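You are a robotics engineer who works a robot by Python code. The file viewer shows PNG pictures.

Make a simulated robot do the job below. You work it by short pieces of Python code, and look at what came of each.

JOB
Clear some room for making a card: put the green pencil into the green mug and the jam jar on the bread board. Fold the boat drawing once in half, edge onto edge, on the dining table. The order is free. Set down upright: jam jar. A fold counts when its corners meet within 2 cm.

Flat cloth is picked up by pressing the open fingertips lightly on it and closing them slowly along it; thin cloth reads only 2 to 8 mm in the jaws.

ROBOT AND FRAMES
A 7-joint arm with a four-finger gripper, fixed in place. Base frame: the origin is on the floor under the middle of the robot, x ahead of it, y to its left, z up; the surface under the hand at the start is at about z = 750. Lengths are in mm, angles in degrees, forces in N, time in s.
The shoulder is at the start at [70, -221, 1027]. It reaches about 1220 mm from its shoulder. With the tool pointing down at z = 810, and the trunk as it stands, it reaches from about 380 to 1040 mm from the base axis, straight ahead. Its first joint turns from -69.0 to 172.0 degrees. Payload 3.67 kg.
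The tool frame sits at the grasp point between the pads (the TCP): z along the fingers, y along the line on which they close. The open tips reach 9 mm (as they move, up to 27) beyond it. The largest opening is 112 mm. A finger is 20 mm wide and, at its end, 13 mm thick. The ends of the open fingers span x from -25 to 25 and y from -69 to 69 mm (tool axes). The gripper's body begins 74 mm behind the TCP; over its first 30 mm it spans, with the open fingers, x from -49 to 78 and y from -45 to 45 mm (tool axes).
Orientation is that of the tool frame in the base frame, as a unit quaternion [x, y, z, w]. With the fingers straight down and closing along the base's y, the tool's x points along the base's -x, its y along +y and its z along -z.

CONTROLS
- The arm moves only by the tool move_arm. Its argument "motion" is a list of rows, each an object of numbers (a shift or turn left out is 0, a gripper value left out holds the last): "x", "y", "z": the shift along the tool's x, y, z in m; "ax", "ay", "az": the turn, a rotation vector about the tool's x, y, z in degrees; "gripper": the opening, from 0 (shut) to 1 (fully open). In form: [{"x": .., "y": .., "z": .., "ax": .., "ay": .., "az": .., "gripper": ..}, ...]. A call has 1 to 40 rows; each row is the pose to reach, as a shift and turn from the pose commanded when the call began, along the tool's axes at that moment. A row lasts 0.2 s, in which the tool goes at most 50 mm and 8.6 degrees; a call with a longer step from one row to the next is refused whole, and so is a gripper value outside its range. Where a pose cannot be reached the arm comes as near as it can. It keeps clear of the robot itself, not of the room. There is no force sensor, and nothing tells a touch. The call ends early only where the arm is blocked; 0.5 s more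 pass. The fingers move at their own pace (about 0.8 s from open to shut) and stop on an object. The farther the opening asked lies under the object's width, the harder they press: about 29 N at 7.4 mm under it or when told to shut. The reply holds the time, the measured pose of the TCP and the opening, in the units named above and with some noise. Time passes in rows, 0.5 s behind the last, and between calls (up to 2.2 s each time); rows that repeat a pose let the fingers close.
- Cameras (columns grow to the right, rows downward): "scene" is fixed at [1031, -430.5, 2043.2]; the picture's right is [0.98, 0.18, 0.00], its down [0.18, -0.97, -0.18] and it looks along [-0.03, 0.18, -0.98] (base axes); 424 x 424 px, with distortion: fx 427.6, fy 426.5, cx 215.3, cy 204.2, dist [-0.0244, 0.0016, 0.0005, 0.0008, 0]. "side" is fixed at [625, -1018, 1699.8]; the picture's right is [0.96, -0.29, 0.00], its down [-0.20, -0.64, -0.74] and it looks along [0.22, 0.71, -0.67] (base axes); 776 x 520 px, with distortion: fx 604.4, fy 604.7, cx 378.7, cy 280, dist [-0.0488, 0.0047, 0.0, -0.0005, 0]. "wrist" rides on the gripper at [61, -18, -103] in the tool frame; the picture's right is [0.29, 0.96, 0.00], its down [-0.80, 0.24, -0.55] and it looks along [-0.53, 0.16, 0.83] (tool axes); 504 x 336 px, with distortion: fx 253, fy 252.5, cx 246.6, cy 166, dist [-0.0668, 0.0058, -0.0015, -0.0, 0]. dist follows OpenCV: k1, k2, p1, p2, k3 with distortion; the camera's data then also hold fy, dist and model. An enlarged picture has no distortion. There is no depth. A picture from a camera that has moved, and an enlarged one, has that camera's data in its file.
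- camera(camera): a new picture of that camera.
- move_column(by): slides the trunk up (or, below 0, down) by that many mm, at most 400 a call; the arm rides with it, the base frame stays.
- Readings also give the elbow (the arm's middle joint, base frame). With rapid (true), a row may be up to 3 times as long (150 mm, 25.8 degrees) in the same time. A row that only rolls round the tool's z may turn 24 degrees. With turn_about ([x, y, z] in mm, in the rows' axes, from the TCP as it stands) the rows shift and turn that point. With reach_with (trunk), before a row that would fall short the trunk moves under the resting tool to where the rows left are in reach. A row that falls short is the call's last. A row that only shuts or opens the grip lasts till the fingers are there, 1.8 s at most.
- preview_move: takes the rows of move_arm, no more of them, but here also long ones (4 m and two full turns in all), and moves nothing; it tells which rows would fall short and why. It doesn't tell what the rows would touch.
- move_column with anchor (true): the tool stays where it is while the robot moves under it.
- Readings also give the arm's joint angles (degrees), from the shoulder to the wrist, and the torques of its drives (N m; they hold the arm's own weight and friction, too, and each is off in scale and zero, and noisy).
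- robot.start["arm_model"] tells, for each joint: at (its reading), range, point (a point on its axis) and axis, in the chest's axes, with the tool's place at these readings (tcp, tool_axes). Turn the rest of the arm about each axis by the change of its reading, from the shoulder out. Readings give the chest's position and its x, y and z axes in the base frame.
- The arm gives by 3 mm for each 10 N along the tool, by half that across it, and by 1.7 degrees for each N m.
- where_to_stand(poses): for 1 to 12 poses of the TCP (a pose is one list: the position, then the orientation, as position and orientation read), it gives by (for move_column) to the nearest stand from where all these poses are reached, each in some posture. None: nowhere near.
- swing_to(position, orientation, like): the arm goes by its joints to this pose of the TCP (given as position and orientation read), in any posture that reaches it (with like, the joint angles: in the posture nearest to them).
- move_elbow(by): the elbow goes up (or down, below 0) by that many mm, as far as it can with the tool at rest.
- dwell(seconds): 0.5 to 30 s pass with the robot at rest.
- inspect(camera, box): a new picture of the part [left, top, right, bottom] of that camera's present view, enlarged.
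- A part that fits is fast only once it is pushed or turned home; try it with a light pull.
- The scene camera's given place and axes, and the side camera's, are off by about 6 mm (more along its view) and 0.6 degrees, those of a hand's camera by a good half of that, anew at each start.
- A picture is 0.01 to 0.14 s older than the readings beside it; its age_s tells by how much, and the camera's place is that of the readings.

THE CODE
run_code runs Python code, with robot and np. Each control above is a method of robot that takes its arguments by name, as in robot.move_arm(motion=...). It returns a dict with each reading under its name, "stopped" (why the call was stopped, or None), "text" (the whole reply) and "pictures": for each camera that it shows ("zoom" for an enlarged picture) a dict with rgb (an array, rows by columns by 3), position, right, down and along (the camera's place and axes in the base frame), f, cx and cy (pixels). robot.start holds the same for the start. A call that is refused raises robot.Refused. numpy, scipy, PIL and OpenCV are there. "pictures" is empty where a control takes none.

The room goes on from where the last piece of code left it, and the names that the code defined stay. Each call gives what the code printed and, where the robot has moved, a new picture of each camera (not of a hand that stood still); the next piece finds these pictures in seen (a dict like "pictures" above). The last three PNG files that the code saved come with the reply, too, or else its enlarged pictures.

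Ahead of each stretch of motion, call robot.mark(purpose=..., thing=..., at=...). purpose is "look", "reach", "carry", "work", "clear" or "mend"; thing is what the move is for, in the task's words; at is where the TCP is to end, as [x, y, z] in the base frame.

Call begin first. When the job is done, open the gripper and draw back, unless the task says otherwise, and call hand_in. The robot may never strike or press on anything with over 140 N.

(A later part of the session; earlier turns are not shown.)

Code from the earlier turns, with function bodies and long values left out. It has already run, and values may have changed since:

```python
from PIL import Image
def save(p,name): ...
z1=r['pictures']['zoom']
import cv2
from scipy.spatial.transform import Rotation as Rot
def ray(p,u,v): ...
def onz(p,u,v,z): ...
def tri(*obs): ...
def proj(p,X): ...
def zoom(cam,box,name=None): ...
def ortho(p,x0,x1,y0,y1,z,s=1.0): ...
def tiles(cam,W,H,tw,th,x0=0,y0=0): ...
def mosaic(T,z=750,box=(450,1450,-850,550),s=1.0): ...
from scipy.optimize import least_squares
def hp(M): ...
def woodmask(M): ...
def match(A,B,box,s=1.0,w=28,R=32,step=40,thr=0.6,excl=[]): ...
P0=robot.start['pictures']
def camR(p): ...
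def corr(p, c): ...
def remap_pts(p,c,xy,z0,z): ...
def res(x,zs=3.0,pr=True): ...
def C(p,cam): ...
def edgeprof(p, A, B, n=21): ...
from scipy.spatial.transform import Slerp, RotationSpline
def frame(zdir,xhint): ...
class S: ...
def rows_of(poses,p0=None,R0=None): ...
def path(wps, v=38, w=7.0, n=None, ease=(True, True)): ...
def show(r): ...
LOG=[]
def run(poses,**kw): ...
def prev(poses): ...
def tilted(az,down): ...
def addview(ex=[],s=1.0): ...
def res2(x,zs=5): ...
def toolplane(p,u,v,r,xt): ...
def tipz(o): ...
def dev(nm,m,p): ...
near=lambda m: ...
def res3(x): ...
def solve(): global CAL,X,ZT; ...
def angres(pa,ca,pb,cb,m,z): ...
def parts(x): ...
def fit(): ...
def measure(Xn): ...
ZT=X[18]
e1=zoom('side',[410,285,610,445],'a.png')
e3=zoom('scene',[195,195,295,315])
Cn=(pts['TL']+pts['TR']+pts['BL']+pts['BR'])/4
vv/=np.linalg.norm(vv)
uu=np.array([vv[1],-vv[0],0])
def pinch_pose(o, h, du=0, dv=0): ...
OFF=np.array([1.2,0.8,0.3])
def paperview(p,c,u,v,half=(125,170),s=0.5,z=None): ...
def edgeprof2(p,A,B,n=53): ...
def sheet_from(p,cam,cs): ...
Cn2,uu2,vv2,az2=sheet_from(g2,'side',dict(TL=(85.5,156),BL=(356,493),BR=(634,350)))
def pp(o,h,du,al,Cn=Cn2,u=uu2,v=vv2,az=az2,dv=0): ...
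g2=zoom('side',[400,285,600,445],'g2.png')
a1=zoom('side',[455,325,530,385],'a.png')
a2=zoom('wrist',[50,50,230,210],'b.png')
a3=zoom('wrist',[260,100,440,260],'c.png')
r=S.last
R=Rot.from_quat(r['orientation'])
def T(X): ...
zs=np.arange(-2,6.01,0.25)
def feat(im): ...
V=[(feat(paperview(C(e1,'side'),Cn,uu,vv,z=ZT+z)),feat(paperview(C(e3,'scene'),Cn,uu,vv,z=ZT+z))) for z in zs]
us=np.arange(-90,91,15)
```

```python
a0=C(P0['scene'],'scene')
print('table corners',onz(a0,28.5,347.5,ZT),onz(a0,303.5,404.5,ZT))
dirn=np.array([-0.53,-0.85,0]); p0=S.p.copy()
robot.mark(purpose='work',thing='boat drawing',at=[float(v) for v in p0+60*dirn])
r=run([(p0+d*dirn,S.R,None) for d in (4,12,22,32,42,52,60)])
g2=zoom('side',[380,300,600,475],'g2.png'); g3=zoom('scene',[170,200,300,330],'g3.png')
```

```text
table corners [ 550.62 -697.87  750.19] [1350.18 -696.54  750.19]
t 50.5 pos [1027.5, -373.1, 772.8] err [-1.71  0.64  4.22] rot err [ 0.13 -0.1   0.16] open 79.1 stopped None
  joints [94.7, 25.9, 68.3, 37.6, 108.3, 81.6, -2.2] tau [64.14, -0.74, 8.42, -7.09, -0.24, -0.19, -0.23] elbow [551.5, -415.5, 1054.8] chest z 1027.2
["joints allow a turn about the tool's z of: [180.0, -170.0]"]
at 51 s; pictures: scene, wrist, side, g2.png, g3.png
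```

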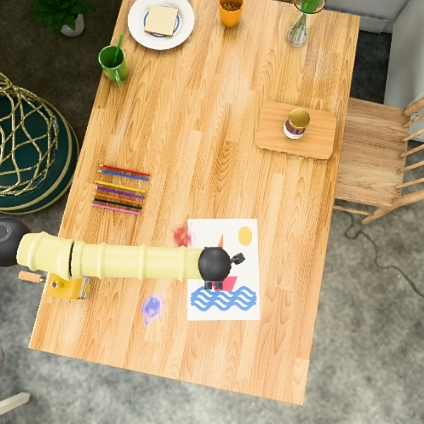

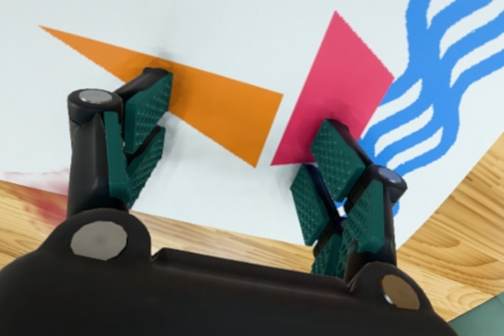

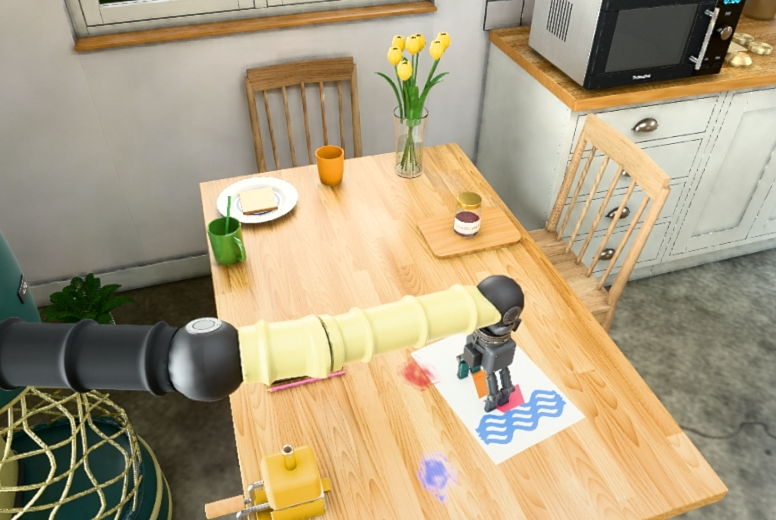

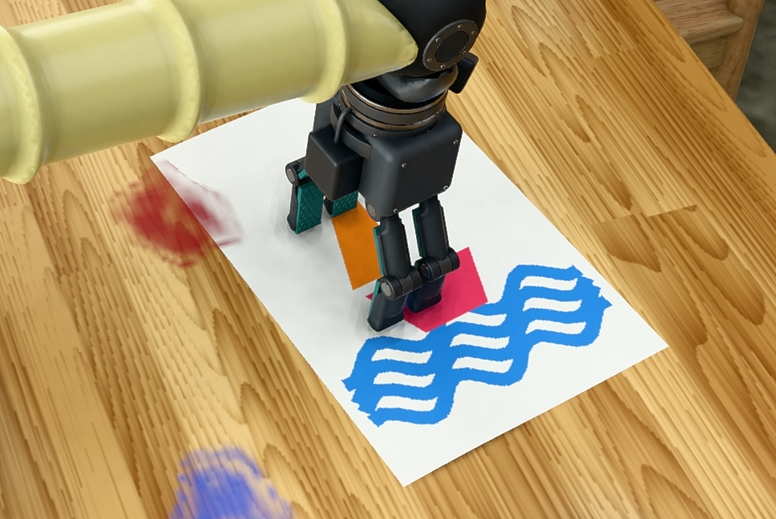

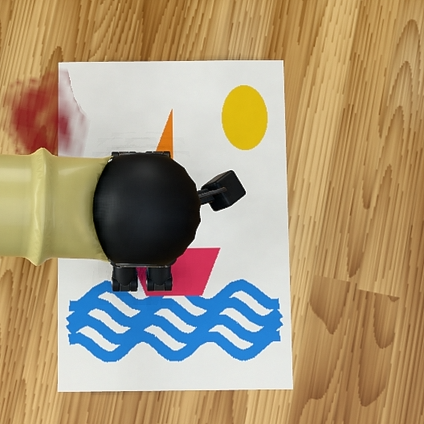

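```python
s1=zoom('scene',[165,210,210,255]); s2=zoom('side',[390,335,460,400])
bx=(860,1000,-370,-210)
ims=[ortho(C(p,c),*bx,ZT,0.4)[0] for p,c in ((z1,'scene'),(s1,'scene'),(s2,'side'))]
Image.fromarray(np.hstack(ims)).save('a.png')
Cn3,uu3,vv3,az3=sheet_from(g3,'scene',dict(TL=(59,62),TR=(283.5,61),BL=(57.5,391.5),BR=(293.5,389.5)))
s3=zoom('side',[190,420,360,520],'b.png'); s4=zoom('scene',[10,250,110,350],'c.png')
```

```text
centre [1055.97 -366.66] az 11.684271761475884 res [0.28 0.68 0.27 0.38]
at 51 s; pictures: a.png, b.png, c.png
```

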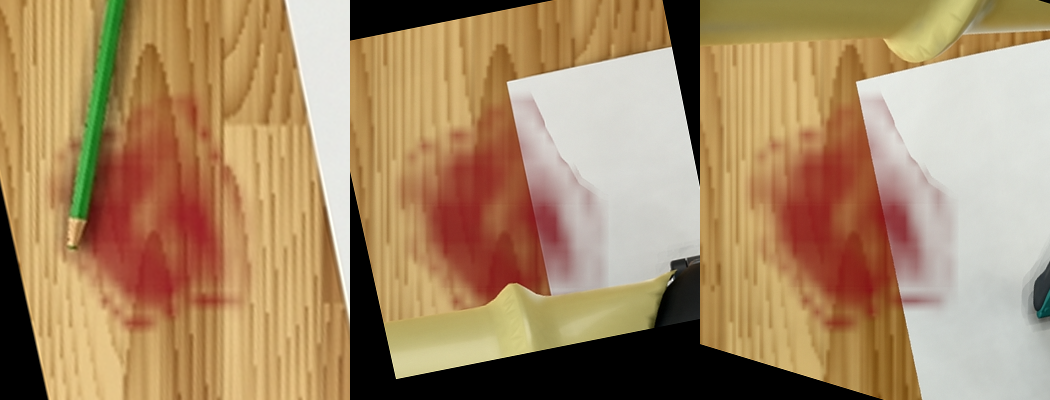

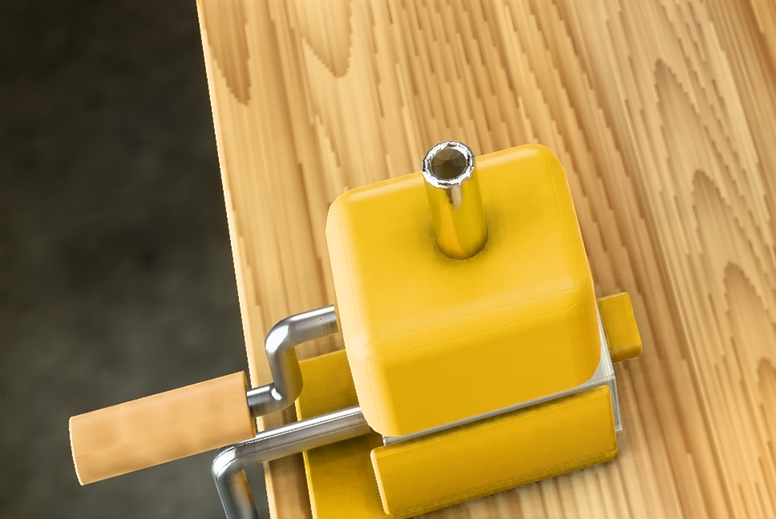

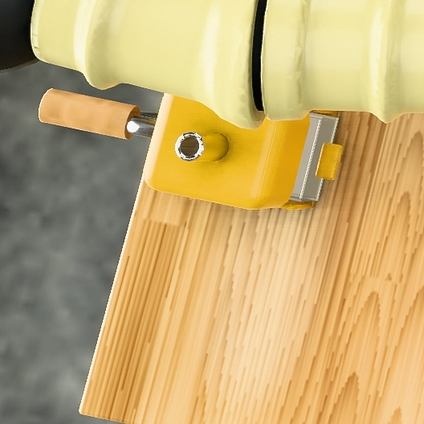

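```python
print('sharpener top',tri((C(s3,'side'),448,163),(C(s4,'scene'),189,146)))
azG=-8.; uG=np.array([np.cos(np.radians(azG)),np.sin(np.radians(azG)),0]); vG=np.array([-uG[1],uG[0],0]); nn=np.array([0,0,1.])
BG=np.array([985,-752,ZT]); CG=BG+148.5*vG
Rz=Rot.from_euler('z',azG-az3,degrees=True)
pG=CG+Rz.apply(S.p-OFF-Cn3)+OFF; RG=Rz*S.R
print(CG,pG)
ps=path([(pG,RG,None)],v=20); ps=[(p,R,None) for p,R,g in ps]
t=prev(ps); assert 'would fall short' not in t['text'] and abs(pG[2]-S.p[2])<0.01 and np.linalg.norm(pG[:2]-[979,-600])<8
robot.mark(purpose='work',thing='boat drawing',at=[float(v) for v in pG])
r=run(ps)
g2=zoom('side',[420,360,680,520],'g2.png'); g3=zoom('scene',[130,280,270,420],'g3.png')
```

```text
sharpener top (array([ 634.1 , -499.54,  910.26]), [0.0, 0.0])
[1005.67 -604.95  750.19] [ 977.89 -602.15  768.58]
every row is in reach
t 53.6 pos [977.6, -600.6, 772.5] err [-0.29  1.55  3.92] rot err [0.14 0.33 0.23] open 79.1 stopped None
  joints [93.7, 35.9, 67.5, 29.5, 109.3, 83.3, -0.5] tau [60.59, -0.4, 6.83, -8.11, -0.33, -0.56, -0.2] elbow [513.4, -498.2, 1041.7] chest z 1027.2
["joints allow a turn about the tool's z of: [170.0, -170.0]"]
at 54 s; pictures: scene, wrist, side, g2.png, g3.png
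```

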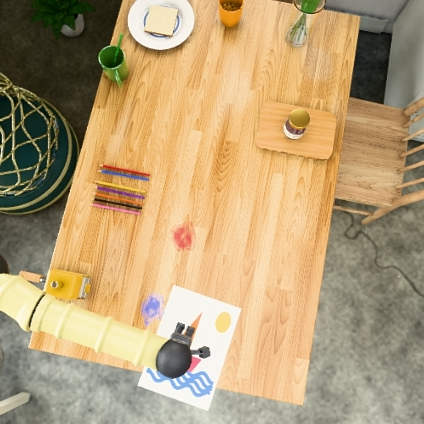

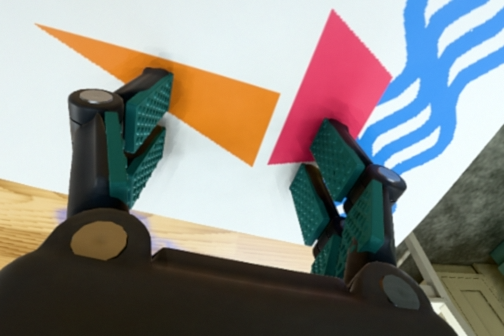

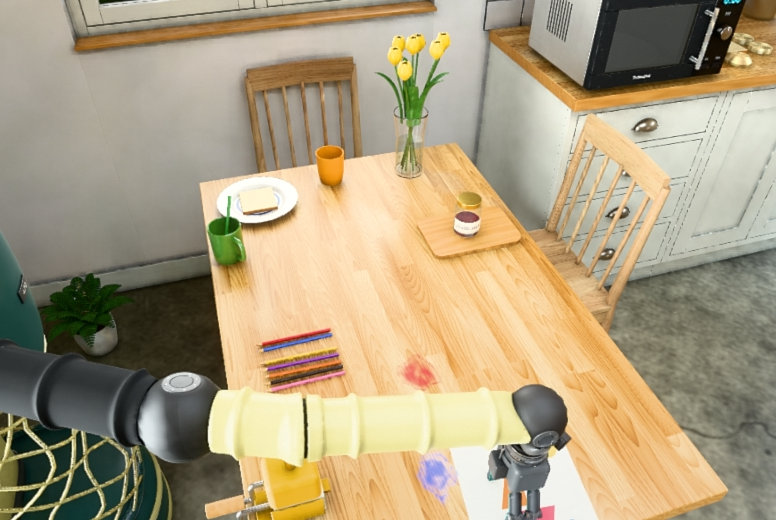

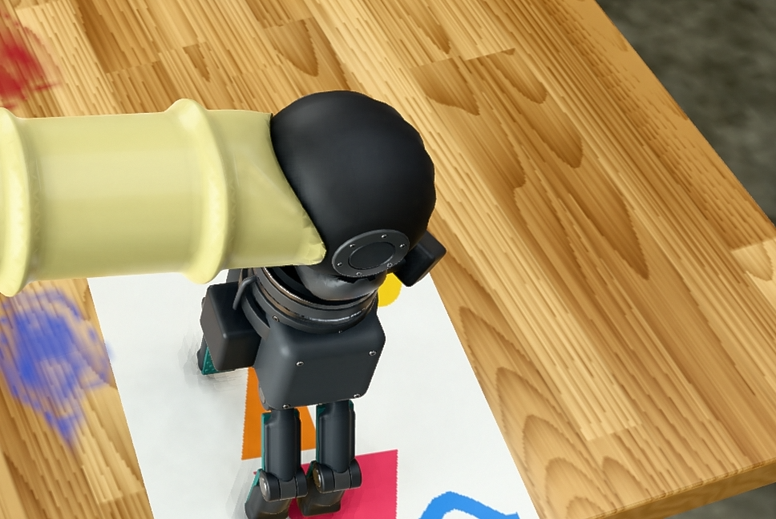

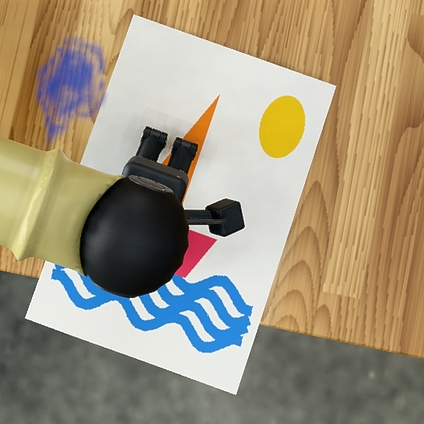

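```python
Cn4,u4,v4,az4=sheet_from(g3,'scene',dict(TL=(134,14.5),TR=(336,85.5),BL=(25,318),BR=(236.5,395)))
q=C(g3,'scene')
print('edge',onz(q,0,271.5,ZT),onz(q,48,280,ZT),onz(q,262,324,ZT),onz(q,423,356,ZT))
for k,uv in dict(TL=(134,14.5),TR=(336,85.5),BL=(25,318),BR=(236.5,395)).items(): print(k,onz(q,*uv,ZT+.5))
s1=zoom('scene',[0,290,200,424],'a.png'); s2=zoom('wrist',[330,130,504,336],'b.png')
AM=robot.start['arm_model']
def fk(qd,chest=np.array([0.4,-0.5,1027.2])):
    Rm=np.eye(3); t=np.zeros(3); P=[]
    for i in range(7):
        a=np.array(AM['axis'][i]); p=np.array(AM['point'][i]); P.append(Rm@p+t+chest)
        Ri=Rot.from_rotvec(a*np.radians(qd[i]-AM['at'][i])).as_matrix()
        t=Rm@(p-Ri@p)+t; Rm=Rm@Ri
    return Rm@np.array(AM['tcp'])+t+chest, Rm@np.array(AM['tool_axes']).T, np.array(P)
print(fk(S.last['joint angles'])[0],S.last['position'])
def Rflip(th,al=45,u=None,v=None):
    u=u4 if u is None else u; v=v4 if v is None else v
    th,al=np.radians(th),np.radians(al); w=np.cos(th)*v-np.sin(th)*nn
    return frame(np.sin(al)*u+np.cos(al)*w,np.cos(al)*u-np.sin(al)*w)
lim=np.array(AM['range'])
def iktrack(poses,q0=None,chest=np.array([0.4,-0.5,1027.2])):
    qd=np.array(S.last['joint angles'] if q0 is None else q0,float); out=[]
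    for p,R,g in poses:
        q1=qd.copy()
        def f(x):
            a,b,_=fk(x,chest); return np.r_[a-p,300*Rot.from_matrix(b@R.as_matrix().T).as_rotvec(),0.05*(x-q1)]
        qd=least_squares(f,np.clip(qd,lim[:,0]+.1,lim[:,1]-.1),bounds=(lim[:,0],lim[:,1])).x; out.append((qd,fk(qd,chest)[2],np.linalg.norm(f(qd)[:6])))
    return out
```

```text
centre [1006.04 -603.13] az -7.784875628324309 res [0.71 0.49 0.21 0.55]
edge [ 849.04 -700.29  750.19] [ 895.25 -698.98  750.19] [1101.33 -698.48  750.19] [1254.94 -697.16  750.19]
TL [ 922.71 -442.18  750.69]
TR [1129.74 -470.41  750.69]
BL [ 881.7  -735.97  750.69]
BR [1090.03 -763.94  750.69]
[ 977.25 -601.61  772.18] [977.6, -600.6, 772.5]
at 54 s; pictures: a.png, b.png
```

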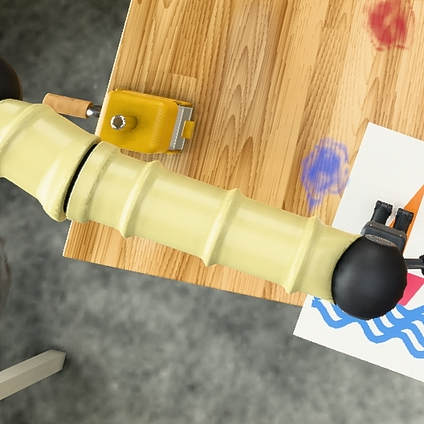

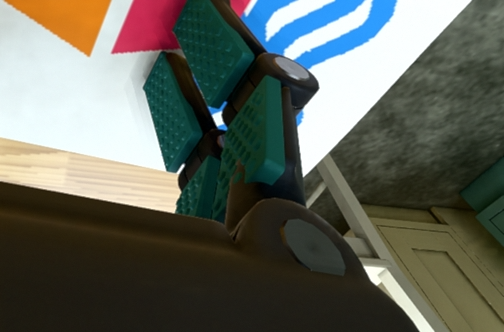

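```python
def hand_pts(o):
    s=(o/2-15.2)/55; zj=-75.5+55*np.sqrt(1-s*s); zt=tipz(o); P=[]
    for sg in (-1,1):
        for x in (-25,25):
            for y in (o/2,o/2+13):
                for z in np.linspace(zj,zt,4): P.append((x,sg*y,z))
            P+= [(x,sg*(o/2+22),zj),(x,sg*38,-75)]
    P+=[(x,y,z) for x in (-32,32) for y in (-45,45) for z in (-74,-145)]+[(-49,y,z) for y in (-22,22) for z in (-80,-125)]
    P+=[(x,y,z) for x in (50,92) for y in (-40,0) for z in (-92,-135)]
    return np.array(P,float)
YE=-698.8
def clear(p,R,o,Bm=None):
    W=p+R.apply(hand_pts(o)); W=np.r_[W,[p+R.apply([0,0,-221.5])-[0,0,55]]]
    dz=W[:,2]-ZT; dy=YE-W[:,1]
    d=np.where((dz>0)&(dy>0),np.hypot(dz,dy),np.maximum(dz,dy)); out=[d.min()]
    if Bm is not None:
        a=(W-Bm)@u4; b=(W-Bm)@v4
        ds=np.sqrt(np.maximum(0,np.abs(a)-105)**2+np.maximum(0,-b)**2+dz**2); out.append(ds.min())
    return np.array(out)
B4=Cn4-148.5*v4; TH0=25
Rg=Rflip(TH0); LC=np.array([-25,0,25.])
OFF=np.array([1.0,0.0,0.3])
pgr=B4+44*v4+[0,0,3]-Rg.apply(LC)+OFF; zg=Rg.apply([0,0,1]); pre=pgr-82*zg
sl=Slerp([0,1],Rot.concatenate([S.R,Rg]))
ps=path([(S.p+[-2,-6,32],S.R,None),([945,-735,842],sl(.55),None),(pre+[0,-2,2],Rg,None)],v=32); ps=[(p,R,None) for p,R,g in ps]
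ins=[(pgr-d*zg,Rg,None) for d in (60,40,20,0)]
ik=iktrack(ps+ins)
for (p,R,g),(qd,P,e) in zip(ps+ins,ik):
    fa=P[3]+np.linspace(0,1,20)[:,None]*(P[5]-P[3]); ds=np.min(np.linalg.norm(fa-[620,-515,890],axis=1))
    print(p,clear(p,R,79,B4),qd.round(0),'elbow',P[3].round(0),'sharpener %.0f'%ds,'%.1f'%e)
t=prev(ps+ins)
```

```text
[ 977.24 -603.94  783.15] [11.62 11.62] [ 95.  36.  67.  30. 109.  83.   0.] elbow [ 508. -503. 1048.] sharpener 148 0.0
[ 975.16 -610.6   803.93] [30.69 30.69] [ 96.  38.  68.  31. 110.  84.   0.] elbow [ 502. -513. 1058.] sharpener 162 0.0
[ 971.46 -625.52  815.44] [35.86 35.86] [ 96.  41.  71.  34. 112.  81.   1.] elbow [ 482. -540. 1061.] sharpener 173 0.0
[ 966.6  -646.97  824.96] [39.4 39.4] [ 96.  45.  73.  35. 115.  79.   1.] elbow [ 463. -563. 1060.] sharpener 185 0.0
[ 961.03 -671.84  832.44] [42.25 41.35] [ 95.  48.  76.  35. 119.  77.  -1.] elbow [ 447. -582. 1054.] sharpener 197 0.0
[ 955.22 -697.02  837.81] [50.22 41.71] [ 94.  50.  79.  34. 123.  75.  -3.] elbow [ 432. -597. 1046.] sharpener 209 0.0
[ 949.62 -719.4   841.02] [58.85 40.63] [ 92.  52.  82.  33. 127.  73.  -5.] elbow [ 418. -610. 1037.] sharpener 221 0.0
[ 944.69 -735.9   841.99] [65.45 40.38] [ 90.  54.  86.  33. 131.  71.  -6.] elbow [ 404. -622. 1026.] sharpener 231 0.0
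[ 940.26 -748.52  839.53] [68.56 38.74] [ 88.  56.  89.  34. 136.  69.  -7.] elbow [ 389. -634. 1013.] sharpener 241 0.0
[ 935.97 -760.05  833.11] [70.1  36.08] [ 84.  58.  93.  34. 142.  66.  -9.] elbow [ 375. -644.  997.] sharpener 249 0.0
[ 931.82 -770.15  823.21] [70.83 33.01] [ 80.  59.  96.  34. 148.  64. -12.] elbow [ 363. -650.  980.] sharpener 256 0.0
[ 927.83 -778.46  810.32] [71.5 29.4] [ 75.  60. 101.  34. 155.  62. -15.] elbow [ 353. -655.  961.] sharpener 261 0.0
[ 925.02 -783.17  799.35] [72.32 29.19] [ 72.  60. 104.  34. 160.  60. -18.] elbow [ 346. -656.  945.] sharpener 265 0.0
[ 923.98 -784.62  794.94] [72.59 29.84] [ 70.  60. 105.  34. 161.  60. -19.] elbow [ 344. -657.  940.] sharpener 266 0.0
[ 941.3  -770.76  786.36] [58.73 18.97] [ 71.  58. 105.  32. 161.  60. -19.] elbow [ 361. -644.  934.] sharpener 246 0.0
[ 957.05 -759.98  780.38] [47.94 18.19] [ 71.  56. 105.  29. 161.  60. -20.] elbow [ 379. -630.  931.] sharpener 225 0.0
[ 972.8  -749.2   774.41] [37.16 17.86] [ 72.  53. 105.  25. 161.  61. -20.] elbow [ 399. -614.  927.] sharpener 203 0.0
[ 988.55 -738.41  768.43] [26.38 17.87] [ 72.  49. 105.  20. 161.  63. -21.] elbow [ 423. -591.  924.] sharpener 174 0.0
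every row is in reach
at 54 s; pictures: scene, wrist, side
```

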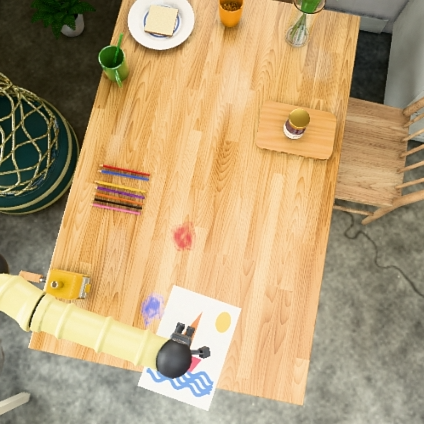

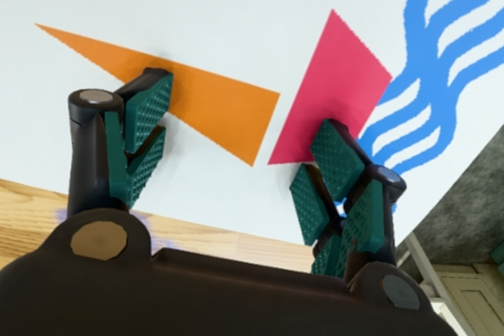

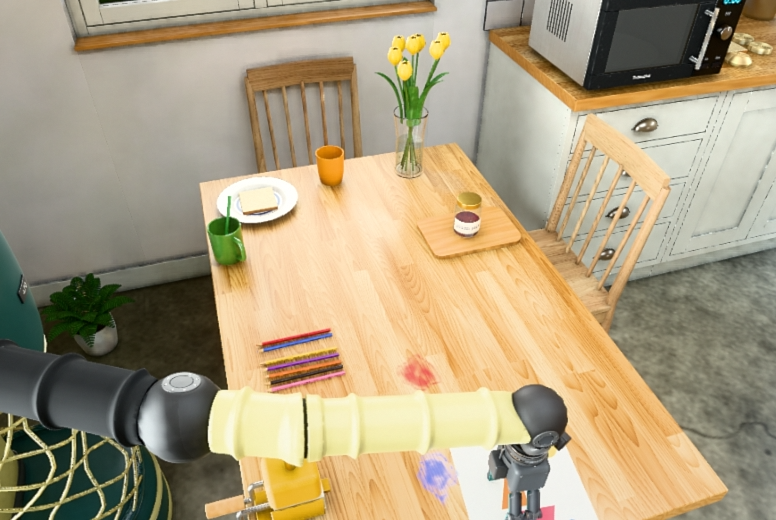

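```python
print('crank end',tri((C(s3,'side'),75,450),(C(s4,'scene'),43,103)))
robot.mark(purpose='reach',thing='boat drawing',at=[float(v) for v in pgr])
r=run(ps)
g3=zoom('scene',[110,280,254,424],'g3.png'); w1=zoom('wrist',[60,0,480,280],'w1.png')
```

```text
crank end (array([ 490.09, -499.14,  796.46]), [1.1, 1.1])
t 57.8 pos [923.1, -782.9, 798.0] err [-0.88  1.72  3.06] rot err [-0.27  0.19 -0.01] open 79.8 stopped None
  joints [65.7, 61.7, 116.8, 40.0, 150.6, 58.0, -13.9] tau [45.46, 13.47, 11.85, 3.63, 1.02, -0.44, -0.18] elbow [328.2, -662.2, 926.4] chest z 1029.6
["joints allow a turn about the tool's z of: [190.0, -160.0]"]
at 58 s; pictures: scene, wrist, side, g3.png, w1.png
```

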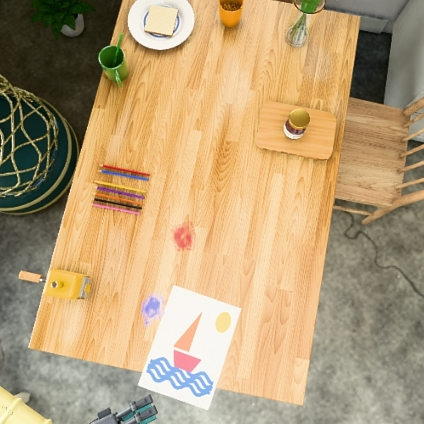

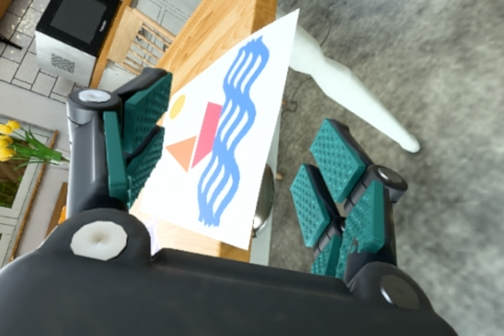

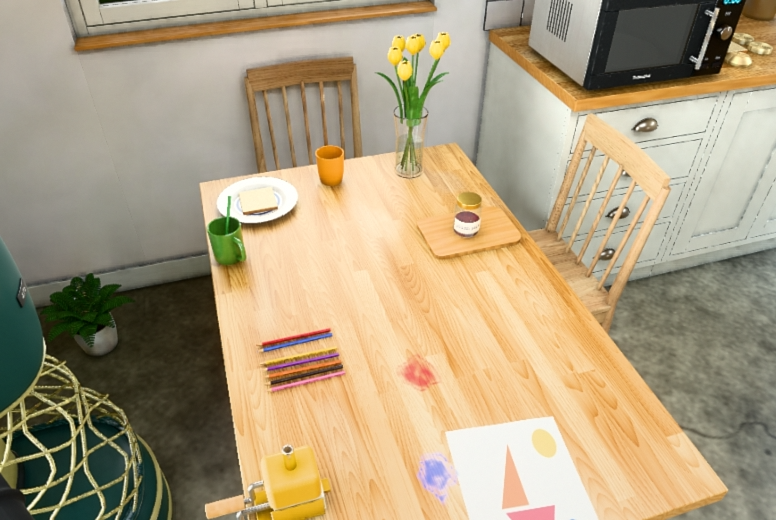

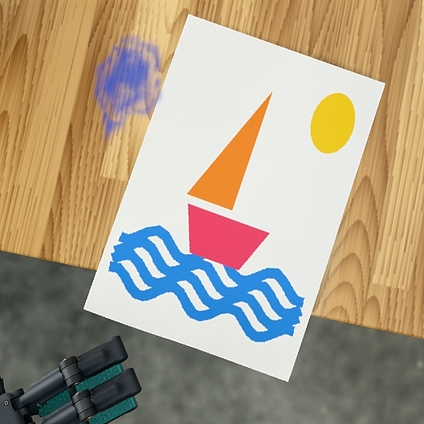

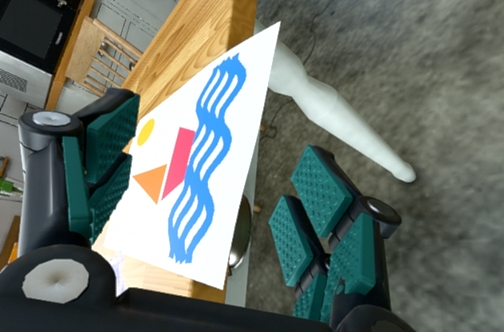

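```python
W=C(w1,'wrist'); Sx=C(g3,'scene')
print('BL',tri((W,224,290),(Sx,84,308.5)),'BR',tri((W,280.5,21),(Sx,288.5,382)))
for uv in [(251,235),(245,200),(232,272)]:
    o,d=ray(W,*uv); print('knob ray',[ (o+d*(y-o[1])/d[1]).round(0) for y in (-705,-690,-670)])
o,d=ray(W,255,5); print('top lower edge',o+d*(YE-o[1])/d[1])
o,d=ray(W,234,5); print('top upper edge',o+d*(YE-o[1])/d[1])
Hp=pgr+Rg.apply(hand_pts(79)); print(Hp[Hp[:,2]<750].round(0))
w2=zoom('wrist',[200,130,320,280],'w2.png')
```

```text
BL (array([ 881.95, -736.23,  747.6 ]), [0.1, 0.1]) BR (array([1089.75, -764.34,  742.41]), [0.4, 0.4])
knob ray [array([ 929., -705.,  699.]), array([ 934., -690.,  685.]), array([ 939., -670.,  666.])]
knob ray [array([ 958., -705.,  710.]), array([ 965., -690.,  697.]), array([ 974., -670.,  679.])]
knob ray [array([ 896., -705.,  716.]), array([ 897., -690.,  704.]), array([ 899., -670.,  687.])]
top lower edge [1195.51 -698.8   717.62]
top upper edge [1168.74 -698.8   746.13]
[[ 950. -751.  733.]
 [ 963. -742.  728.]
 [ 975. -734.  724.]
 [ 988. -725.  719.]
 [ 950. -756.  721.]
 [ 962. -748.  716.]
 [ 975. -739.  712.]
 [ 987. -731.  707.]
 [ 949. -760.  713.]
 [ 912. -776.  749.]
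 [ 981. -787.  748.]
 [ 994. -779.  743.]
 [1006. -770.  738.]
 [1018. -762.  734.]
 [ 980. -793.  736.]
 [ 993. -784.  731.]
 [1005. -776.  727.]
 [1018. -767.  722.]
 [ 980. -797.  728.]
 [ 908. -774.  740.]]
at 58 s; pictures: w2.png
```

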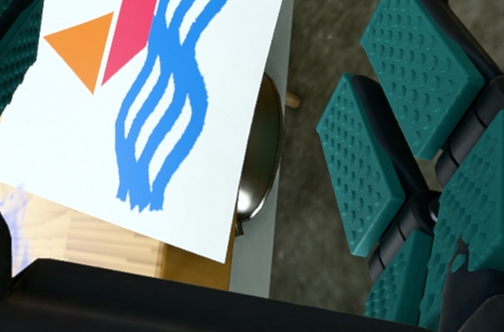

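```python
OFF=np.array([1.0,-1.5,-1.5])
def lowpose(o,b,z,R=Rg):
    return (B4+b*v4+[0,0,z-ZT]-R.apply([-25,o/2,tipz(o)])+OFF,R,o/112)
q0=lowpose(79.6,40,719)
ps=path([((S.p+q0[0])/2+[0,0,-3],Rg,None),(q0[0],Rg,None)],v=24); ps=[(p,R,None) for p,R,g in ps]
cl=[lowpose(o,b,z) for o,b,z in [(68,40,727),(55,40.5,736),(42,41,745),(30,42,753),(19,43.5,760),(9,45,765),(0,46,768),(0,46,768)]]
for p,R,g in ps+cl: print(p,clear(p-OFF,R,79.6 if g is None else g*112,B4))
t=prev(ps+cl); assert 'would fall short' not in t['text']
robot.mark(purpose='reach',thing='boat drawing',at=[float(v) for v in cl[-1][0]])
r=run(ps+cl)
g3=zoom('scene',[110,280,254,424],'g3.png'); w1=zoom('wrist',[60,0,480,280],'w1.png')
```

```text
[ 930.22 -779.27  791.43] [65.95 23.28]
[ 944.41 -767.1   784.21] [53.77 16.52]
[ 960.42 -753.35  777.48] [40.02 16.55]
[ 976.72 -739.37  771.88] [26.04 14.21]
[ 988.74 -729.06  768.48] [15.73 11.15]
[ 993.28 -725.16  767.37] [11.83  8.24]
[ 990.99 -728.93  770.86] [11.83  4.14]
[ 989.17 -732.19  774.55] [11.33  0.01]
[ 988.01 -735.01  777.98] [10.84  0.46]
[ 987.56 -736.69  780.63] [10.24  0.49]
[ 987.68 -737.35  782.56] [12.89  1.97]
[ 988.19 -737.55  782.8 ] [12.69  3.03]
[ 988.93 -737.85  781.4 ] [12.83  6.03]
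[ 988.93 -737.85  781.4 ] [12.83  6.03]
every row is in reach
t 61.8 pos [987.9, -737.7, 782.9] err [-1.03  0.15  1.5 ] rot err [-0.13  0.12  0.  ] open 1.9 stopped None
  joints [69.2, 50.3, 119.7, 24.7, 146.0, 61.8, -16.2] tau [53.26, 10.29, 7.62, 4.52, 1.03, -0.34, -0.19] elbow [411.1, -600.1, 921.0] chest z 1027.0
["joints allow a turn about the tool's z of: [190.0, -160.0]"]
at 62 s; pictures: scene, wrist, side, g3.png, w1.png
```

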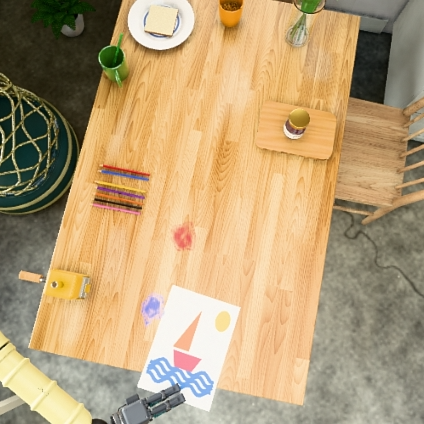

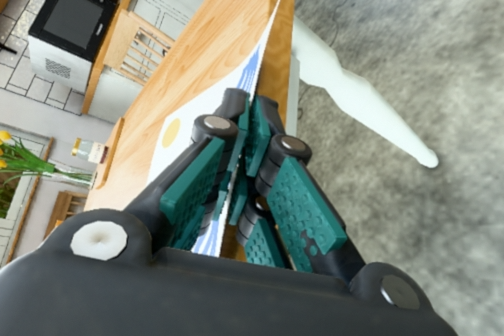

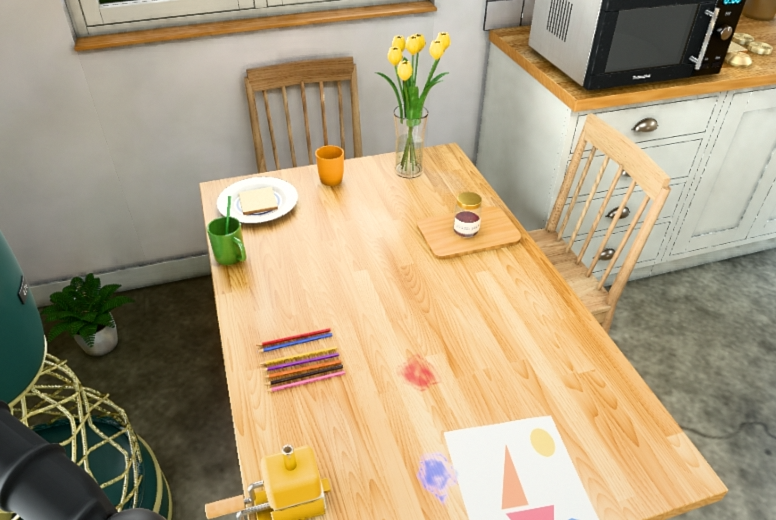

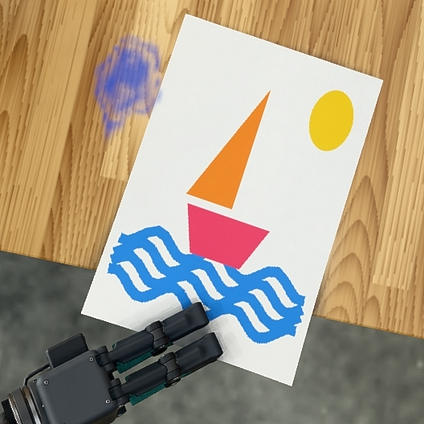

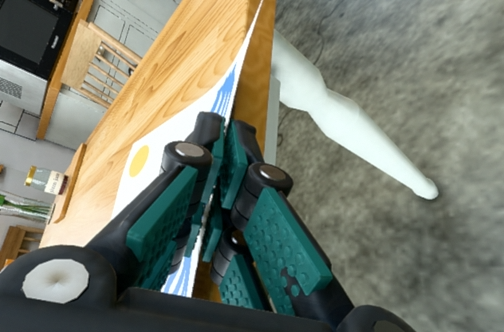

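```python
from scipy.optimize import minimize
Lg=69.; GR=40.; NS=26; ds=(297-GR)/NS
def shape(phi,b,h):
    return np.r_[b,b+ds*np.cumsum(np.cos(phi))],np.r_[h,h+ds*np.cumsum(np.sin(phi))]
def elast(th,h,phi0,b=0.,xend=None):
    # clamp's end at (b,h), the sheet leaves it heading -th; energy per unit weight
    a0=-np.radians(th); wl=np.r_[0.5,np.ones(NS-1)]*ds; kc=3.0
    def E(phi):
        d=np.diff(np.r_[a0,phi]); x,z=shape(phi,b,h); pen=np.minimum(z,0)
        e=0.5*Lg**3*np.sum(d*d/wl)+ds*np.sum(z[1:])-0.5*ds*z[-1]+0.5*kc*ds*np.sum(pen**2)
        gz=ds*(1+kc*pen[1:]); gz[-1]-=0.5*ds; m=Lg**3*d/wl
        g=m-np.r_[m[1:],0]+ds*np.cos(phi)*np.cumsum(gz[::-1])[::-1]
        if xend is not None:
            e+=0.5*20*(x[-1]-xend)**2; g+=-20*(x[-1]-xend)*ds*np.sin(phi)
        return e/1e4,g/1e4
    s=minimize(E,phi0,jac=True,method='L-BFGS-B',options=dict(maxiter=5000,ftol=1e-13,gtol=1e-8))
    x,z=shape(s.x,b,h); N=-kc*ds*np.minimum(z,0).sum(); H=0 if xend is None else 20*(x[-1]-xend)
    return s.x,x,z,N,H
phi=np.zeros(NS)
print('free base: theta,h -> clamp b for a base at rest, table load (mm of sheet), loop back, top')
for th,hs in [(25,(20,)),(45,(40,60,80)),(70,(70,90,110)),(90,(80,100,120)),(110,(80,100,120)),(130,(120,100,80)),(150,(110,90,70)),(165,(90,70,50,35)),(150,(50,35,20))]:
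    for h in hs:
        phi,x,z,N,H=elast(th,h,phi); b=297-x[-1]
        print(th,h,'b %.0f'%b,'edge b %.0f'%(b-GR*np.cos(np.radians(th))),'N %.0f'%N,'back %.0f'%(b+x.min()),'top %.0f'%z.max(),'end z %.1f'%z[-1])
```

```text
free base: theta,h -> clamp b for a base at rest, table load (mm of sheet), loop back, top
25 20 b 43 edge b 7 N 212 back 43 top 20 end z -0.2
45 40 b 51 edge b 23 N 207 back 51 top 40 end z -0.2
45 60 b 59 edge b 30 N 172 back 59 top 60 end z -0.2
45 80 b 68 edge b 40 N 149 back 68 top 80 end z -0.2
70 70 b 71 edge b 57 N 192 back 71 top 70 end z -0.2
70 90 b 82 edge b 69 N 163 back 82 top 90 end z -0.2
70 110 b 96 edge b 82 N 140 back 96 top 110 end z -0.2
90 80 b 85 edge b 85 N 201 back 85 top 80 end z -0.2
90 100 b 99 edge b 99 N 168 back 99 top 100 end z -0.2
90 120 b 114 edge b 114 N 143 back 114 top 120 end z -0.2
110 80 b 96 edge b 110 N 228 back 93 top 80 end z -0.2
110 100 b 112 edge b 126 N 186 back 108 top 100 end z -0.2
110 120 b 129 edge b 142 N 154 back 123 top 120 end z -0.1
130 120 b 146 edge b 172 N 163 back 131 top 120 end z -0.1
130 100 b 128 edge b 154 N 200 back 115 top 100 end z -0.2
130 80 b 110 edge b 136 N 253 back 100 top 80 end z -0.2
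150 110 b 158 edge b 192 N 186 back 131 top 110 end z -0.1
150 90 b 138 edge b 173 N 238 back 115 top 90 end z -0.2
150 70 b 118 edge b 153 N 318 back 99 top 70 end z -0.3
165 90 b 156 edge b 195 N 241 back 123 top 90 end z -0.2
165 70 b 135 edge b 173 N 329 back 107 top 70 end z -0.3
165 50 b 112 edge b 151 N 492 back 91 top 50 end z -0.3
165 35 b 96 edge b 134 N 755 back 79 top 35 end z -0.2
150 50 b 98 edge b 133 N 469 back 84 top 50 end z -0.3
150 35 b 84 edge b 119 N 700 back 73 top 35 end z -0.2
150 20 b 72 edge b 107 N 1181 back 65 top 20 end z -0.2
at 62 s; pictures: none, as the robot has not moved
```

```python
def init(th,h):
    phi=np.zeros(NS)
    for t,hh in [(45,60),(90,110),(th,110),(th,h)]: phi=elast(t,hh,phi)[0]
    return phi
for th in (130,150,165,180):
    print('theta',th)
    for h in (130,110,90,70,50,35,20):
        phi=init(th,h); b0=297-shape(phi,0,h)[0][-1]; row=[]
        for b in np.arange(b0,262,6):
            phi=elast(th,h,phi,b,297)[0]
        for b in (257,235,210,185,160):
            for bb in (b+12,b): phi,x,z,N,H=elast(th,h,phi,bb,297)
            row.append('b%d H/N %5.2f N %3.0f top %3.0f back %3.0f'%(b,H/max(N,1),N,z.max(),x.min()))
        print('  h%3d '%h,' | '.join(row))
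```

```text
theta 130
  h130  b257 H/N  0.28 N 261 top 130 back 185 | b235 H/N  0.29 N 254 top 130 back 176 | b210 H/N  0.29 N 235 top 130 back 166 | b185 H/N  0.25 N 203 top 130 back 155 | b160 H/N  0.07 N 157 top 130 back 142
  h110  b257 H/N  0.23 N 322 top 110 back 178 | b235 H/N  0.25 N 325 top 110 back 168 | b210 H/N  0.27 N 316 top 110 back 158 | b185 H/N  0.28 N 290 top 110 back 147 | b160 H/N  0.23 N 242 top 110 back 136
  h 90  b257 H/N  0.16 N 388 top  90 back 171 | b235 H/N  0.19 N 404 top  90 back 161 | b210 H/N  0.22 N 416 top  90 back 150 | b185 H/N  0.26 N 406 top  90 back 140 | b160 H/N  0.28 N 368 top  90 back 130
  h 70  b257 H/N  0.08 N 455 top  70 back 166 | b235 H/N  0.11 N 491 top  70 back 155 | b210 H/N  0.14 N 536 top  70 back 144 | b185 H/N  0.19 N 566 top  70 back 133 | b160 H/N  0.26 N 560 top  70 back 123
  h 50  b257 H/N -0.01 N 515 top  50 back 162 | b235 H/N  0.01 N 575 top  50 back 151 | b210 H/N  0.04 N 656 top  50 back 138 | b185 H/N  0.09 N 749 top  50 back 127 | b160 H/N  0.17 N 840 top  50 back 117
  h 35  b257 H/N -0.08 N 550 top  39 back 161 | b235 H/N -0.07 N 624 top  36 back 149 | b210 H/N -0.06 N 732 top  35 back 135 | b185 H/N -0.02 N 875 top  35 back 123 | b160 H/N  0.07 N 1062 top  35 back 111
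  h 20  b257 H/N  0.09 N 891 top  42 back 253 | b235 H/N  0.08 N 901 top  46 back 231 | b210 H/N  0.09 N 920 top  52 back 206 | b185 H/N  0.15 N 957 top  60 back 181 | b160 H/N  0.18 N 1000 top  61 back 156
theta 150
  h130  b257 H/N  0.27 N 223 top 130 back 185 | b235 H/N  0.26 N 213 top 130 back 175 | b210 H/N  0.21 N 193 top 130 back 164 | b185 H/N  0.09 N 161 top 130 back 152 | b160 H/N -0.30 N 118 top 130 back 137
  h110  b257 H/N  0.23 N 279 top 110 back 178 | b235 H/N  0.23 N 277 top 110 back 168 | b210 H/N  0.23 N 265 top 110 back 157 | b185 H/N  0.19 N 236 top 110 back 146 | b160 H/N  0.03 N 191 top 110 back 133
  h 90  b257 H/N  0.17 N 342 top  90 back 171 | b235 H/N  0.18 N 352 top  90 back 161 | b210 H/N  0.20 N 355 top  90 back 150 | b185 H/N  0.21 N 340 top  90 back 139 | b160 H/N  0.17 N 298 top  90 back 127
  h 70  b257 H/N  0.10 N 406 top  70 back 166 | b235 H/N  0.11 N 434 top  70 back 155 | b210 H/N  0.14 N 461 top  70 back 144 | b185 H/N  0.17 N 479 top  70 back 133 | b160 H/N  0.20 N 463 top  70 back 121
  h 50  b257 H/N  0.02 N 466 top  50 back 163 | b235 H/N  0.02 N 516 top  50 back 151 | b210 H/N  0.05 N 578 top  50 back 139 | b185 H/N  0.08 N 652 top  50 back 127 | b160 H/N  0.15 N 702 top  50 back 116
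  h 35  b257 H/N -0.06 N 505 top  43 back 161 | b235 H/N -0.05 N 568 top  40 back 149 | b210 H/N -0.04 N 659 top  36 back 136 | b185 H/N -0.00 N 774 top  35 back 123 | b160 H/N  0.05 N 920 top  35 back 111
  h 20  b257 H/N -0.63 N 108 top  72 back 168 | b235 H/N -1.57 N  50 top  64 back 156 | b210 H/N -83.61 N  -0 top  63 back 142 | b185 H/N -78.17 N  -0 top  66 back 130 | b160 H/N -98.41 N  -0 top  65 back 116
theta 165
  h130  b257 H/N  0.25 N 195 top 130 back 185 | b235 H/N  0.21 N 183 top 130 back 175 | b210 H/N  0.12 N 162 top 130 back 163 | b185 H/N -0.11 N 131 top 130 back 150 | b160 H/N -0.78 N  91 top 130 back 134
  h110  b257 H/N  0.21 N 248 top 110 back 178 | b235 H/N  0.20 N 243 top 110 back 168 | b210 H/N  0.17 N 227 top 110 back 156 | b185 H/N  0.07 N 199 top 110 back 144 | b160 H/N -0.21 N 156 top 110 back 130
  h 90  b257 H/N  0.17 N 306 top  90 back 172 | b235 H/N  0.17 N 312 top  90 back 161 | b210 H/N  0.17 N 309 top  90 back 150 | b185 H/N  0.14 N 291 top  90 back 138 | b160 H/N  0.03 N 250 top  90 back 125
  h 70  b257 H/N  0.11 N 368 top  70 back 167 | b235 H/N  0.11 N 390 top  70 back 156 | b210 H/N  0.12 N 410 top  70 back 144 | b185 H/N  0.13 N 417 top  70 back 132 | b160 H/N  0.12 N 396 top  70 back 120
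  h 50  b257 H/N  0.02 N 429 top  52 back 163 | b235 H/N  0.03 N 469 top  50 back 152 | b210 H/N  0.04 N 522 top  50 back 139 | b185 H/N  0.07 N 574 top  50 back 127 | b160 H/N  0.10 N 615 top  50 back 115
  h 35  b257 H/N -0.04 N 468 top  46 back 162 | b235 H/N -0.04 N 523 top  43 back 150 | b210 H/N -0.03 N 599 top  39 back 136 | b185 H/N -0.01 N 698 top  36 back 123 | b160 H/N  0.03 N 813 top  35 back 111
  h 20  b257 H/N  0.07 N 1141 top  43 back 243 | b235 H/N  0.07 N 1156 top  48 back 221 | b210 H/N  0.13 N 1207 top  58 back 194 | b185 H/N -0.10 N 795 top  29 back 121 | b160 H/N -0.08 N 982 top  24 back 107
theta 180
  h130  b257 H/N  0.21 N 168 top 130 back 186 | b235 H/N  0.14 N 155 top 130 back 175 | b210 H/N -0.03 N 133 top 130 back 163 | b185 H/N -0.42 N 103 top 130 back 148 | b160 H/N -1.61 N  65 top 130 back 132
  h110  b257 H/N  0.19 N 217 top 110 back 179 | b235 H/N  0.16 N 210 top 110 back 168 | b210 H/N  0.08 N 192 top 110 back 156 | b185 H/N -0.10 N 164 top 110 back 143 | b160 H/N -0.57 N 124 top 110 back 128
  h 90  b257 H/N  0.16 N 272 top  90 back 173 | b235 H/N  0.15 N 274 top  90 back 162 | b210 H/N  0.12 N 266 top  90 back 150 | b185 H/N  0.04 N 245 top  90 back 138 | b160 H/N -0.16 N 206 top  90 back 124
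  h 70  b257 H/N  0.10 N 332 top  70 back 168 | b235 H/N  0.10 N 347 top  70 back 157 | b210 H/N  0.10 N 358 top  70 back 145 | b185 H/N  0.08 N 356 top  70 back 132 | b160 H/N  0.02 N 332 top  70 back 119
  h 50  b257 H/N  0.03 N 390 top  56 back 164 | b235 H/N  0.03 N 423 top  54 back 153 | b210 H/N  0.03 N 463 top  52 back 140 | b185 H/N  0.04 N 503 top  50 back 127 | b160 H/N  0.05 N 522 top  50 back 114
  h 35  b257 H/N -0.03 N 430 top  49 back 163 | b235 H/N -0.03 N 476 top  46 back 151 | b210 H/N -0.03 N 541 top  43 back 137 | b185 H/N -0.03 N 620 top  39 back 124 | b160 H/N  0.00 N 704 top  36 back 111
  h 20  b257 H/N -0.09 N 462 top  44 back 162 | b235 H/N -0.11 N 519 top  41 back 150 | b210 H/N -0.11 N 604 top  36 back 135 | b185 H/N -0.11 N 719 top  32 back 122 | b160 H/N -0.10 N 876 top  27 back 107
at 62 s; pictures: none, as the robot has not moved
```

```python
r=S.last; Rm_=Rot.from_quat(r['orientation']); pm=np.array(r['position']); Sx=C(g3,'scene')
def onplane(p,u,v,P,n):
    o,d=ray(p,u,v); return o+d*((P-o)@n)/(d@n)
ny=Rm_.apply([0,1,0]); BLh=onplane(Sx,81,314,pm,ny); BRh=onplane(Sx,292.5,386.5,pm,ny)
TL=onz(Sx,185.5,14,ZT+.5); TR=onz(Sx,382.5,80,ZT+.5)
print(BLh,BRh,np.linalg.norm(BLh-BRh),TL,TR,np.linalg.norm(TL-TR))
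BLt,BRt=Rm_.inv().apply(BLh-pm),Rm_.inv().apply(BRh-pm); print(BLt,BRt)
ut=(BRt-BLt)/np.linalg.norm(BRt-BLt); wt=np.array([-ut[2],0,ut[0]]); wt*=np.sign(wt[2]); Bt=(BLt+BRt)/2
print('alpha in hand',np.degrees(np.arccos(ut[0])),'lead corner s',(LC-Bt)@wt,'a',(LC-Bt)@ut)
u5=(TR-TL)/np.linalg.norm(TR-TL); v5=np.cross(nn,u5); T5=(TL+TR)/2; T5[2]=ZT; B5=T5-297*v5; print(np.degrees(np.arctan2(u5[1],u5[0])),B5)
ALh=np.degrees(np.arccos(ut[0])); REF=Bt+GR*wt
def fpose(th,h,b,a=0,g=0.0):
    R=Rflip(th,ALh,u5,v5); return (B5+b*v5+a*u5+h*nn-R.apply(REF)+OFF,R,g)
cur=pm+Rm_.apply(REF)-B5; print('now b,h,a',cur@v5,cur[2],cur@u5)
way=[(45,55,58),(70,85,81),(90,100,102),(115,105,126),(138,98,156),(152,85,190),(158,68,222),(158,55,245)]
ps=path([fpose(*w) for w in way],v=20,w=5.5); print(len(ps))
ik=iktrack(ps)
for (p,R,g),(qd,P,e) in zip(ps,ik):
    fa=P[3]+np.linspace(0,1,20)[:,None]*(P[5]-P[3]); dsr=np.min(np.linalg.norm(fa-[625,-505,890],axis=1))
    print(p,clear(p,R,2),qd.round(0),'elbow',P[3].round(0),'wrist',P[5].round(0),'sharpener %.0f'%dsr,'%.1f'%e)
t=prev(ps)
```

```text
[ 884.98 -731.91  786.93] [1092.51 -756.55  784.83] 208.99826910748942 [ 919.16 -442.81  750.69] [1126.46 -468.04  750.69] 208.82871434780984
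[-66.26  -0.   -79.07] [78.62 -0.   71.56]
alpha in hand 46.115541776790415 lead corner s 42.4013761224829 a -0.8897469305362221
-6.9389451028738796 [ 986.93 -750.25  750.19]
now b,h,a 42.40607241472484 18.69987083581168 0.794445480425107
28
[ 989.04 -735.87  787.12] [14.74] [ 69.  51. 119.  26. 145.  60. -16.] elbow [ 406. -606.  919.] wrist [ 815. -853.  858.] sharpener 200 0.0
[ 989.35 -731.13  799.49] [21.1] [ 70.  54. 117.  33. 142.  56. -14.] elbow [ 390. -622.  928.] wrist [ 816. -841.  882.] sharpener 213 0.0
[ 989.82 -725.4   812.2 ] [30.17] [ 71.  56. 114.  38. 137.  53. -12.] elbow [ 377. -634.  939.] wrist [ 817. -827.  907.] sharpener 221 0.0
[ 990.36 -719.23  823.58] [39.17] [ 73.  58. 111.  43. 132.  50. -10.] elbow [ 368. -643.  951.] wrist [ 818. -811.  929.] sharpener 225 0.0
[ 991.02 -712.58  833.62] [47.58] [ 75.  59. 108.  47. 127.  47.  -7.] elbow [ 361. -650.  963.] wrist [ 820. -794.  949.] sharpener 227 0.0
[ 991.87 -705.28  842.97] [55.84] [ 78.  60. 105.  51. 121.  46.  -4.] elbow [ 357. -654.  975.] wrist [ 823. -775.  968.] sharpener 227 0.0
[ 992.86 -697.51  851.51] [63.65] [ 80.  61. 102.  54. 115.  44.  -0.] elbow [ 354. -658.  987.] wrist [ 825. -755.  984.] sharpener 226 0.0
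[ 993.9  -689.43  859.06] [70.82] [ 83.  61.  99.  57. 108.  43.   3.] elbow [ 352. -659.  998.] wrist [ 828. -734.  998.] sharpener 223 0.0
[ 994.93 -681.21  865.47] [77.2] [ 85.  61.  96.  60. 101.  43.   7.] elbow [ 352. -660. 1008.] wrist [ 830. -712. 1010.] sharpener 219 0.0
[ 995.98 -672.56  871.59] [83.65] [87. 61. 94. 62. 94. 43. 11.] elbow [ 353. -660. 1016.] wrist [ 833. -689. 1021.] sharpener 214 0.0
[ 997.08 -663.55  877.11] [89.85] [89. 61. 92. 64. 87. 44. 15.] elbow [ 355. -659. 1024.] wrist [ 836. -666. 1029.] sharpener 209 0.0
[ 998.17 -654.58  880.84] [94.58] [91. 61. 90. 67. 80. 45. 18.] elbow [ 358. -657. 1031.] wrist [ 839. -642. 1034.] sharpener 203 0.0
[ 999.21 -646.    882.02] [95.75] [92. 60. 88. 69. 73. 47. 21.] elbow [ 361. -654. 1036.] wrist [ 842. -619. 1035.] sharpener 195 0.0
[1000.21 -637.81  882.67] [95.38] [93. 59. 86. 70. 67. 48. 24.] elbow [ 366. -651. 1040.] wrist [ 844. -596. 1035.] sharpener 187 0.0
[1001.19 -629.73  883.15] [95.19] [94. 59. 85. 72. 61. 50. 26.] elbow [ 371. -647. 1043.] wrist [ 847. -574. 1032.] sharpener 179 0.0
[1002.19 -621.51  883.44] [95.18] [94. 58. 83. 73. 55. 53. 28.] elbow [ 377. -643. 1046.] wrist [ 850. -552. 1028.] sharpener 171 0.0
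[1003.24 -612.88  883.55] [95.32] [95. 57. 82. 74. 50. 55. 29.] elbow [ 384. -638. 1048.] wrist [ 853. -529. 1023.] sharpener 163 0.0
[1004.32 -604.06  882.37] [94.53] [95. 56. 80. 76. 46. 58. 30.] elbow [ 391. -632. 1050.] wrist [ 855. -508. 1015.] sharpener 154 0.0
[1005.4  -595.13  879.2 ] [92.09] [95. 55. 79. 76. 41. 60. 31.] elbow [ 399. -625. 1051.] wrist [ 858. -486. 1004.] sharpener 145 0.0
[1006.57 -585.54  874.74] [88.71] [95. 53. 77. 77. 36. 63. 31.] elbow [ 408. -618. 1051.] wrist [ 860. -465.  990.] sharpener 134 0.0
[1007.89 -574.71  869.72] [85.1] [95. 52. 75. 78. 32. 65. 32.] elbow [ 417. -610. 1050.] wrist [ 863. -444.  975.] sharpener 125 0.0
[1009.49 -561.59  863.75] [80.86] [95. 50. 74. 78. 28. 68. 32.] elbow [ 428. -600. 1049.] wrist [ 866. -421.  957.] sharpener 116 0.0
[1011.38 -545.99  855.67] [74.8] [95. 48. 72. 78. 25. 71. 32.] elbow [ 440. -588. 1047.] wrist [ 869. -398.  937.] sharpener 107 0.0
[1013.36 -529.76  846.7 ] [67.86] [94. 47. 70. 78. 22. 74. 32.] elbow [ 453. -576. 1044.] wrist [ 871. -375.  917.] sharpener 100 0.0
[1015.44 -512.69  836.23] [56.5] [94. 45. 69. 78. 20. 76. 32.] elbow [ 464. -564. 1039.] wrist [ 874. -354.  899.] sharpener 96 0.0
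[1017.54 -495.39  825.85] [44.51] [93. 43. 68. 77. 19. 77. 33.] elbow [ 474. -552. 1034.] wrist [ 876. -335.  883.] sharpener 94 0.0
[1019.08 -482.78  818.68] [37.34] [92. 42. 68. 77. 18. 78. 33.] elbow [ 480. -544. 1031.] wrist [ 878. -322.  876.] sharpener 94 0.0
[1019.66 -478.03  816.03] [34.7] [92. 42. 68. 77. 18. 78. 33.] elbow [ 482. -542. 1029.] wrist [ 878. -317.  874.] sharpener 94 0.0
every row is in reach
at 62 s; pictures: scene, wrist, side
```

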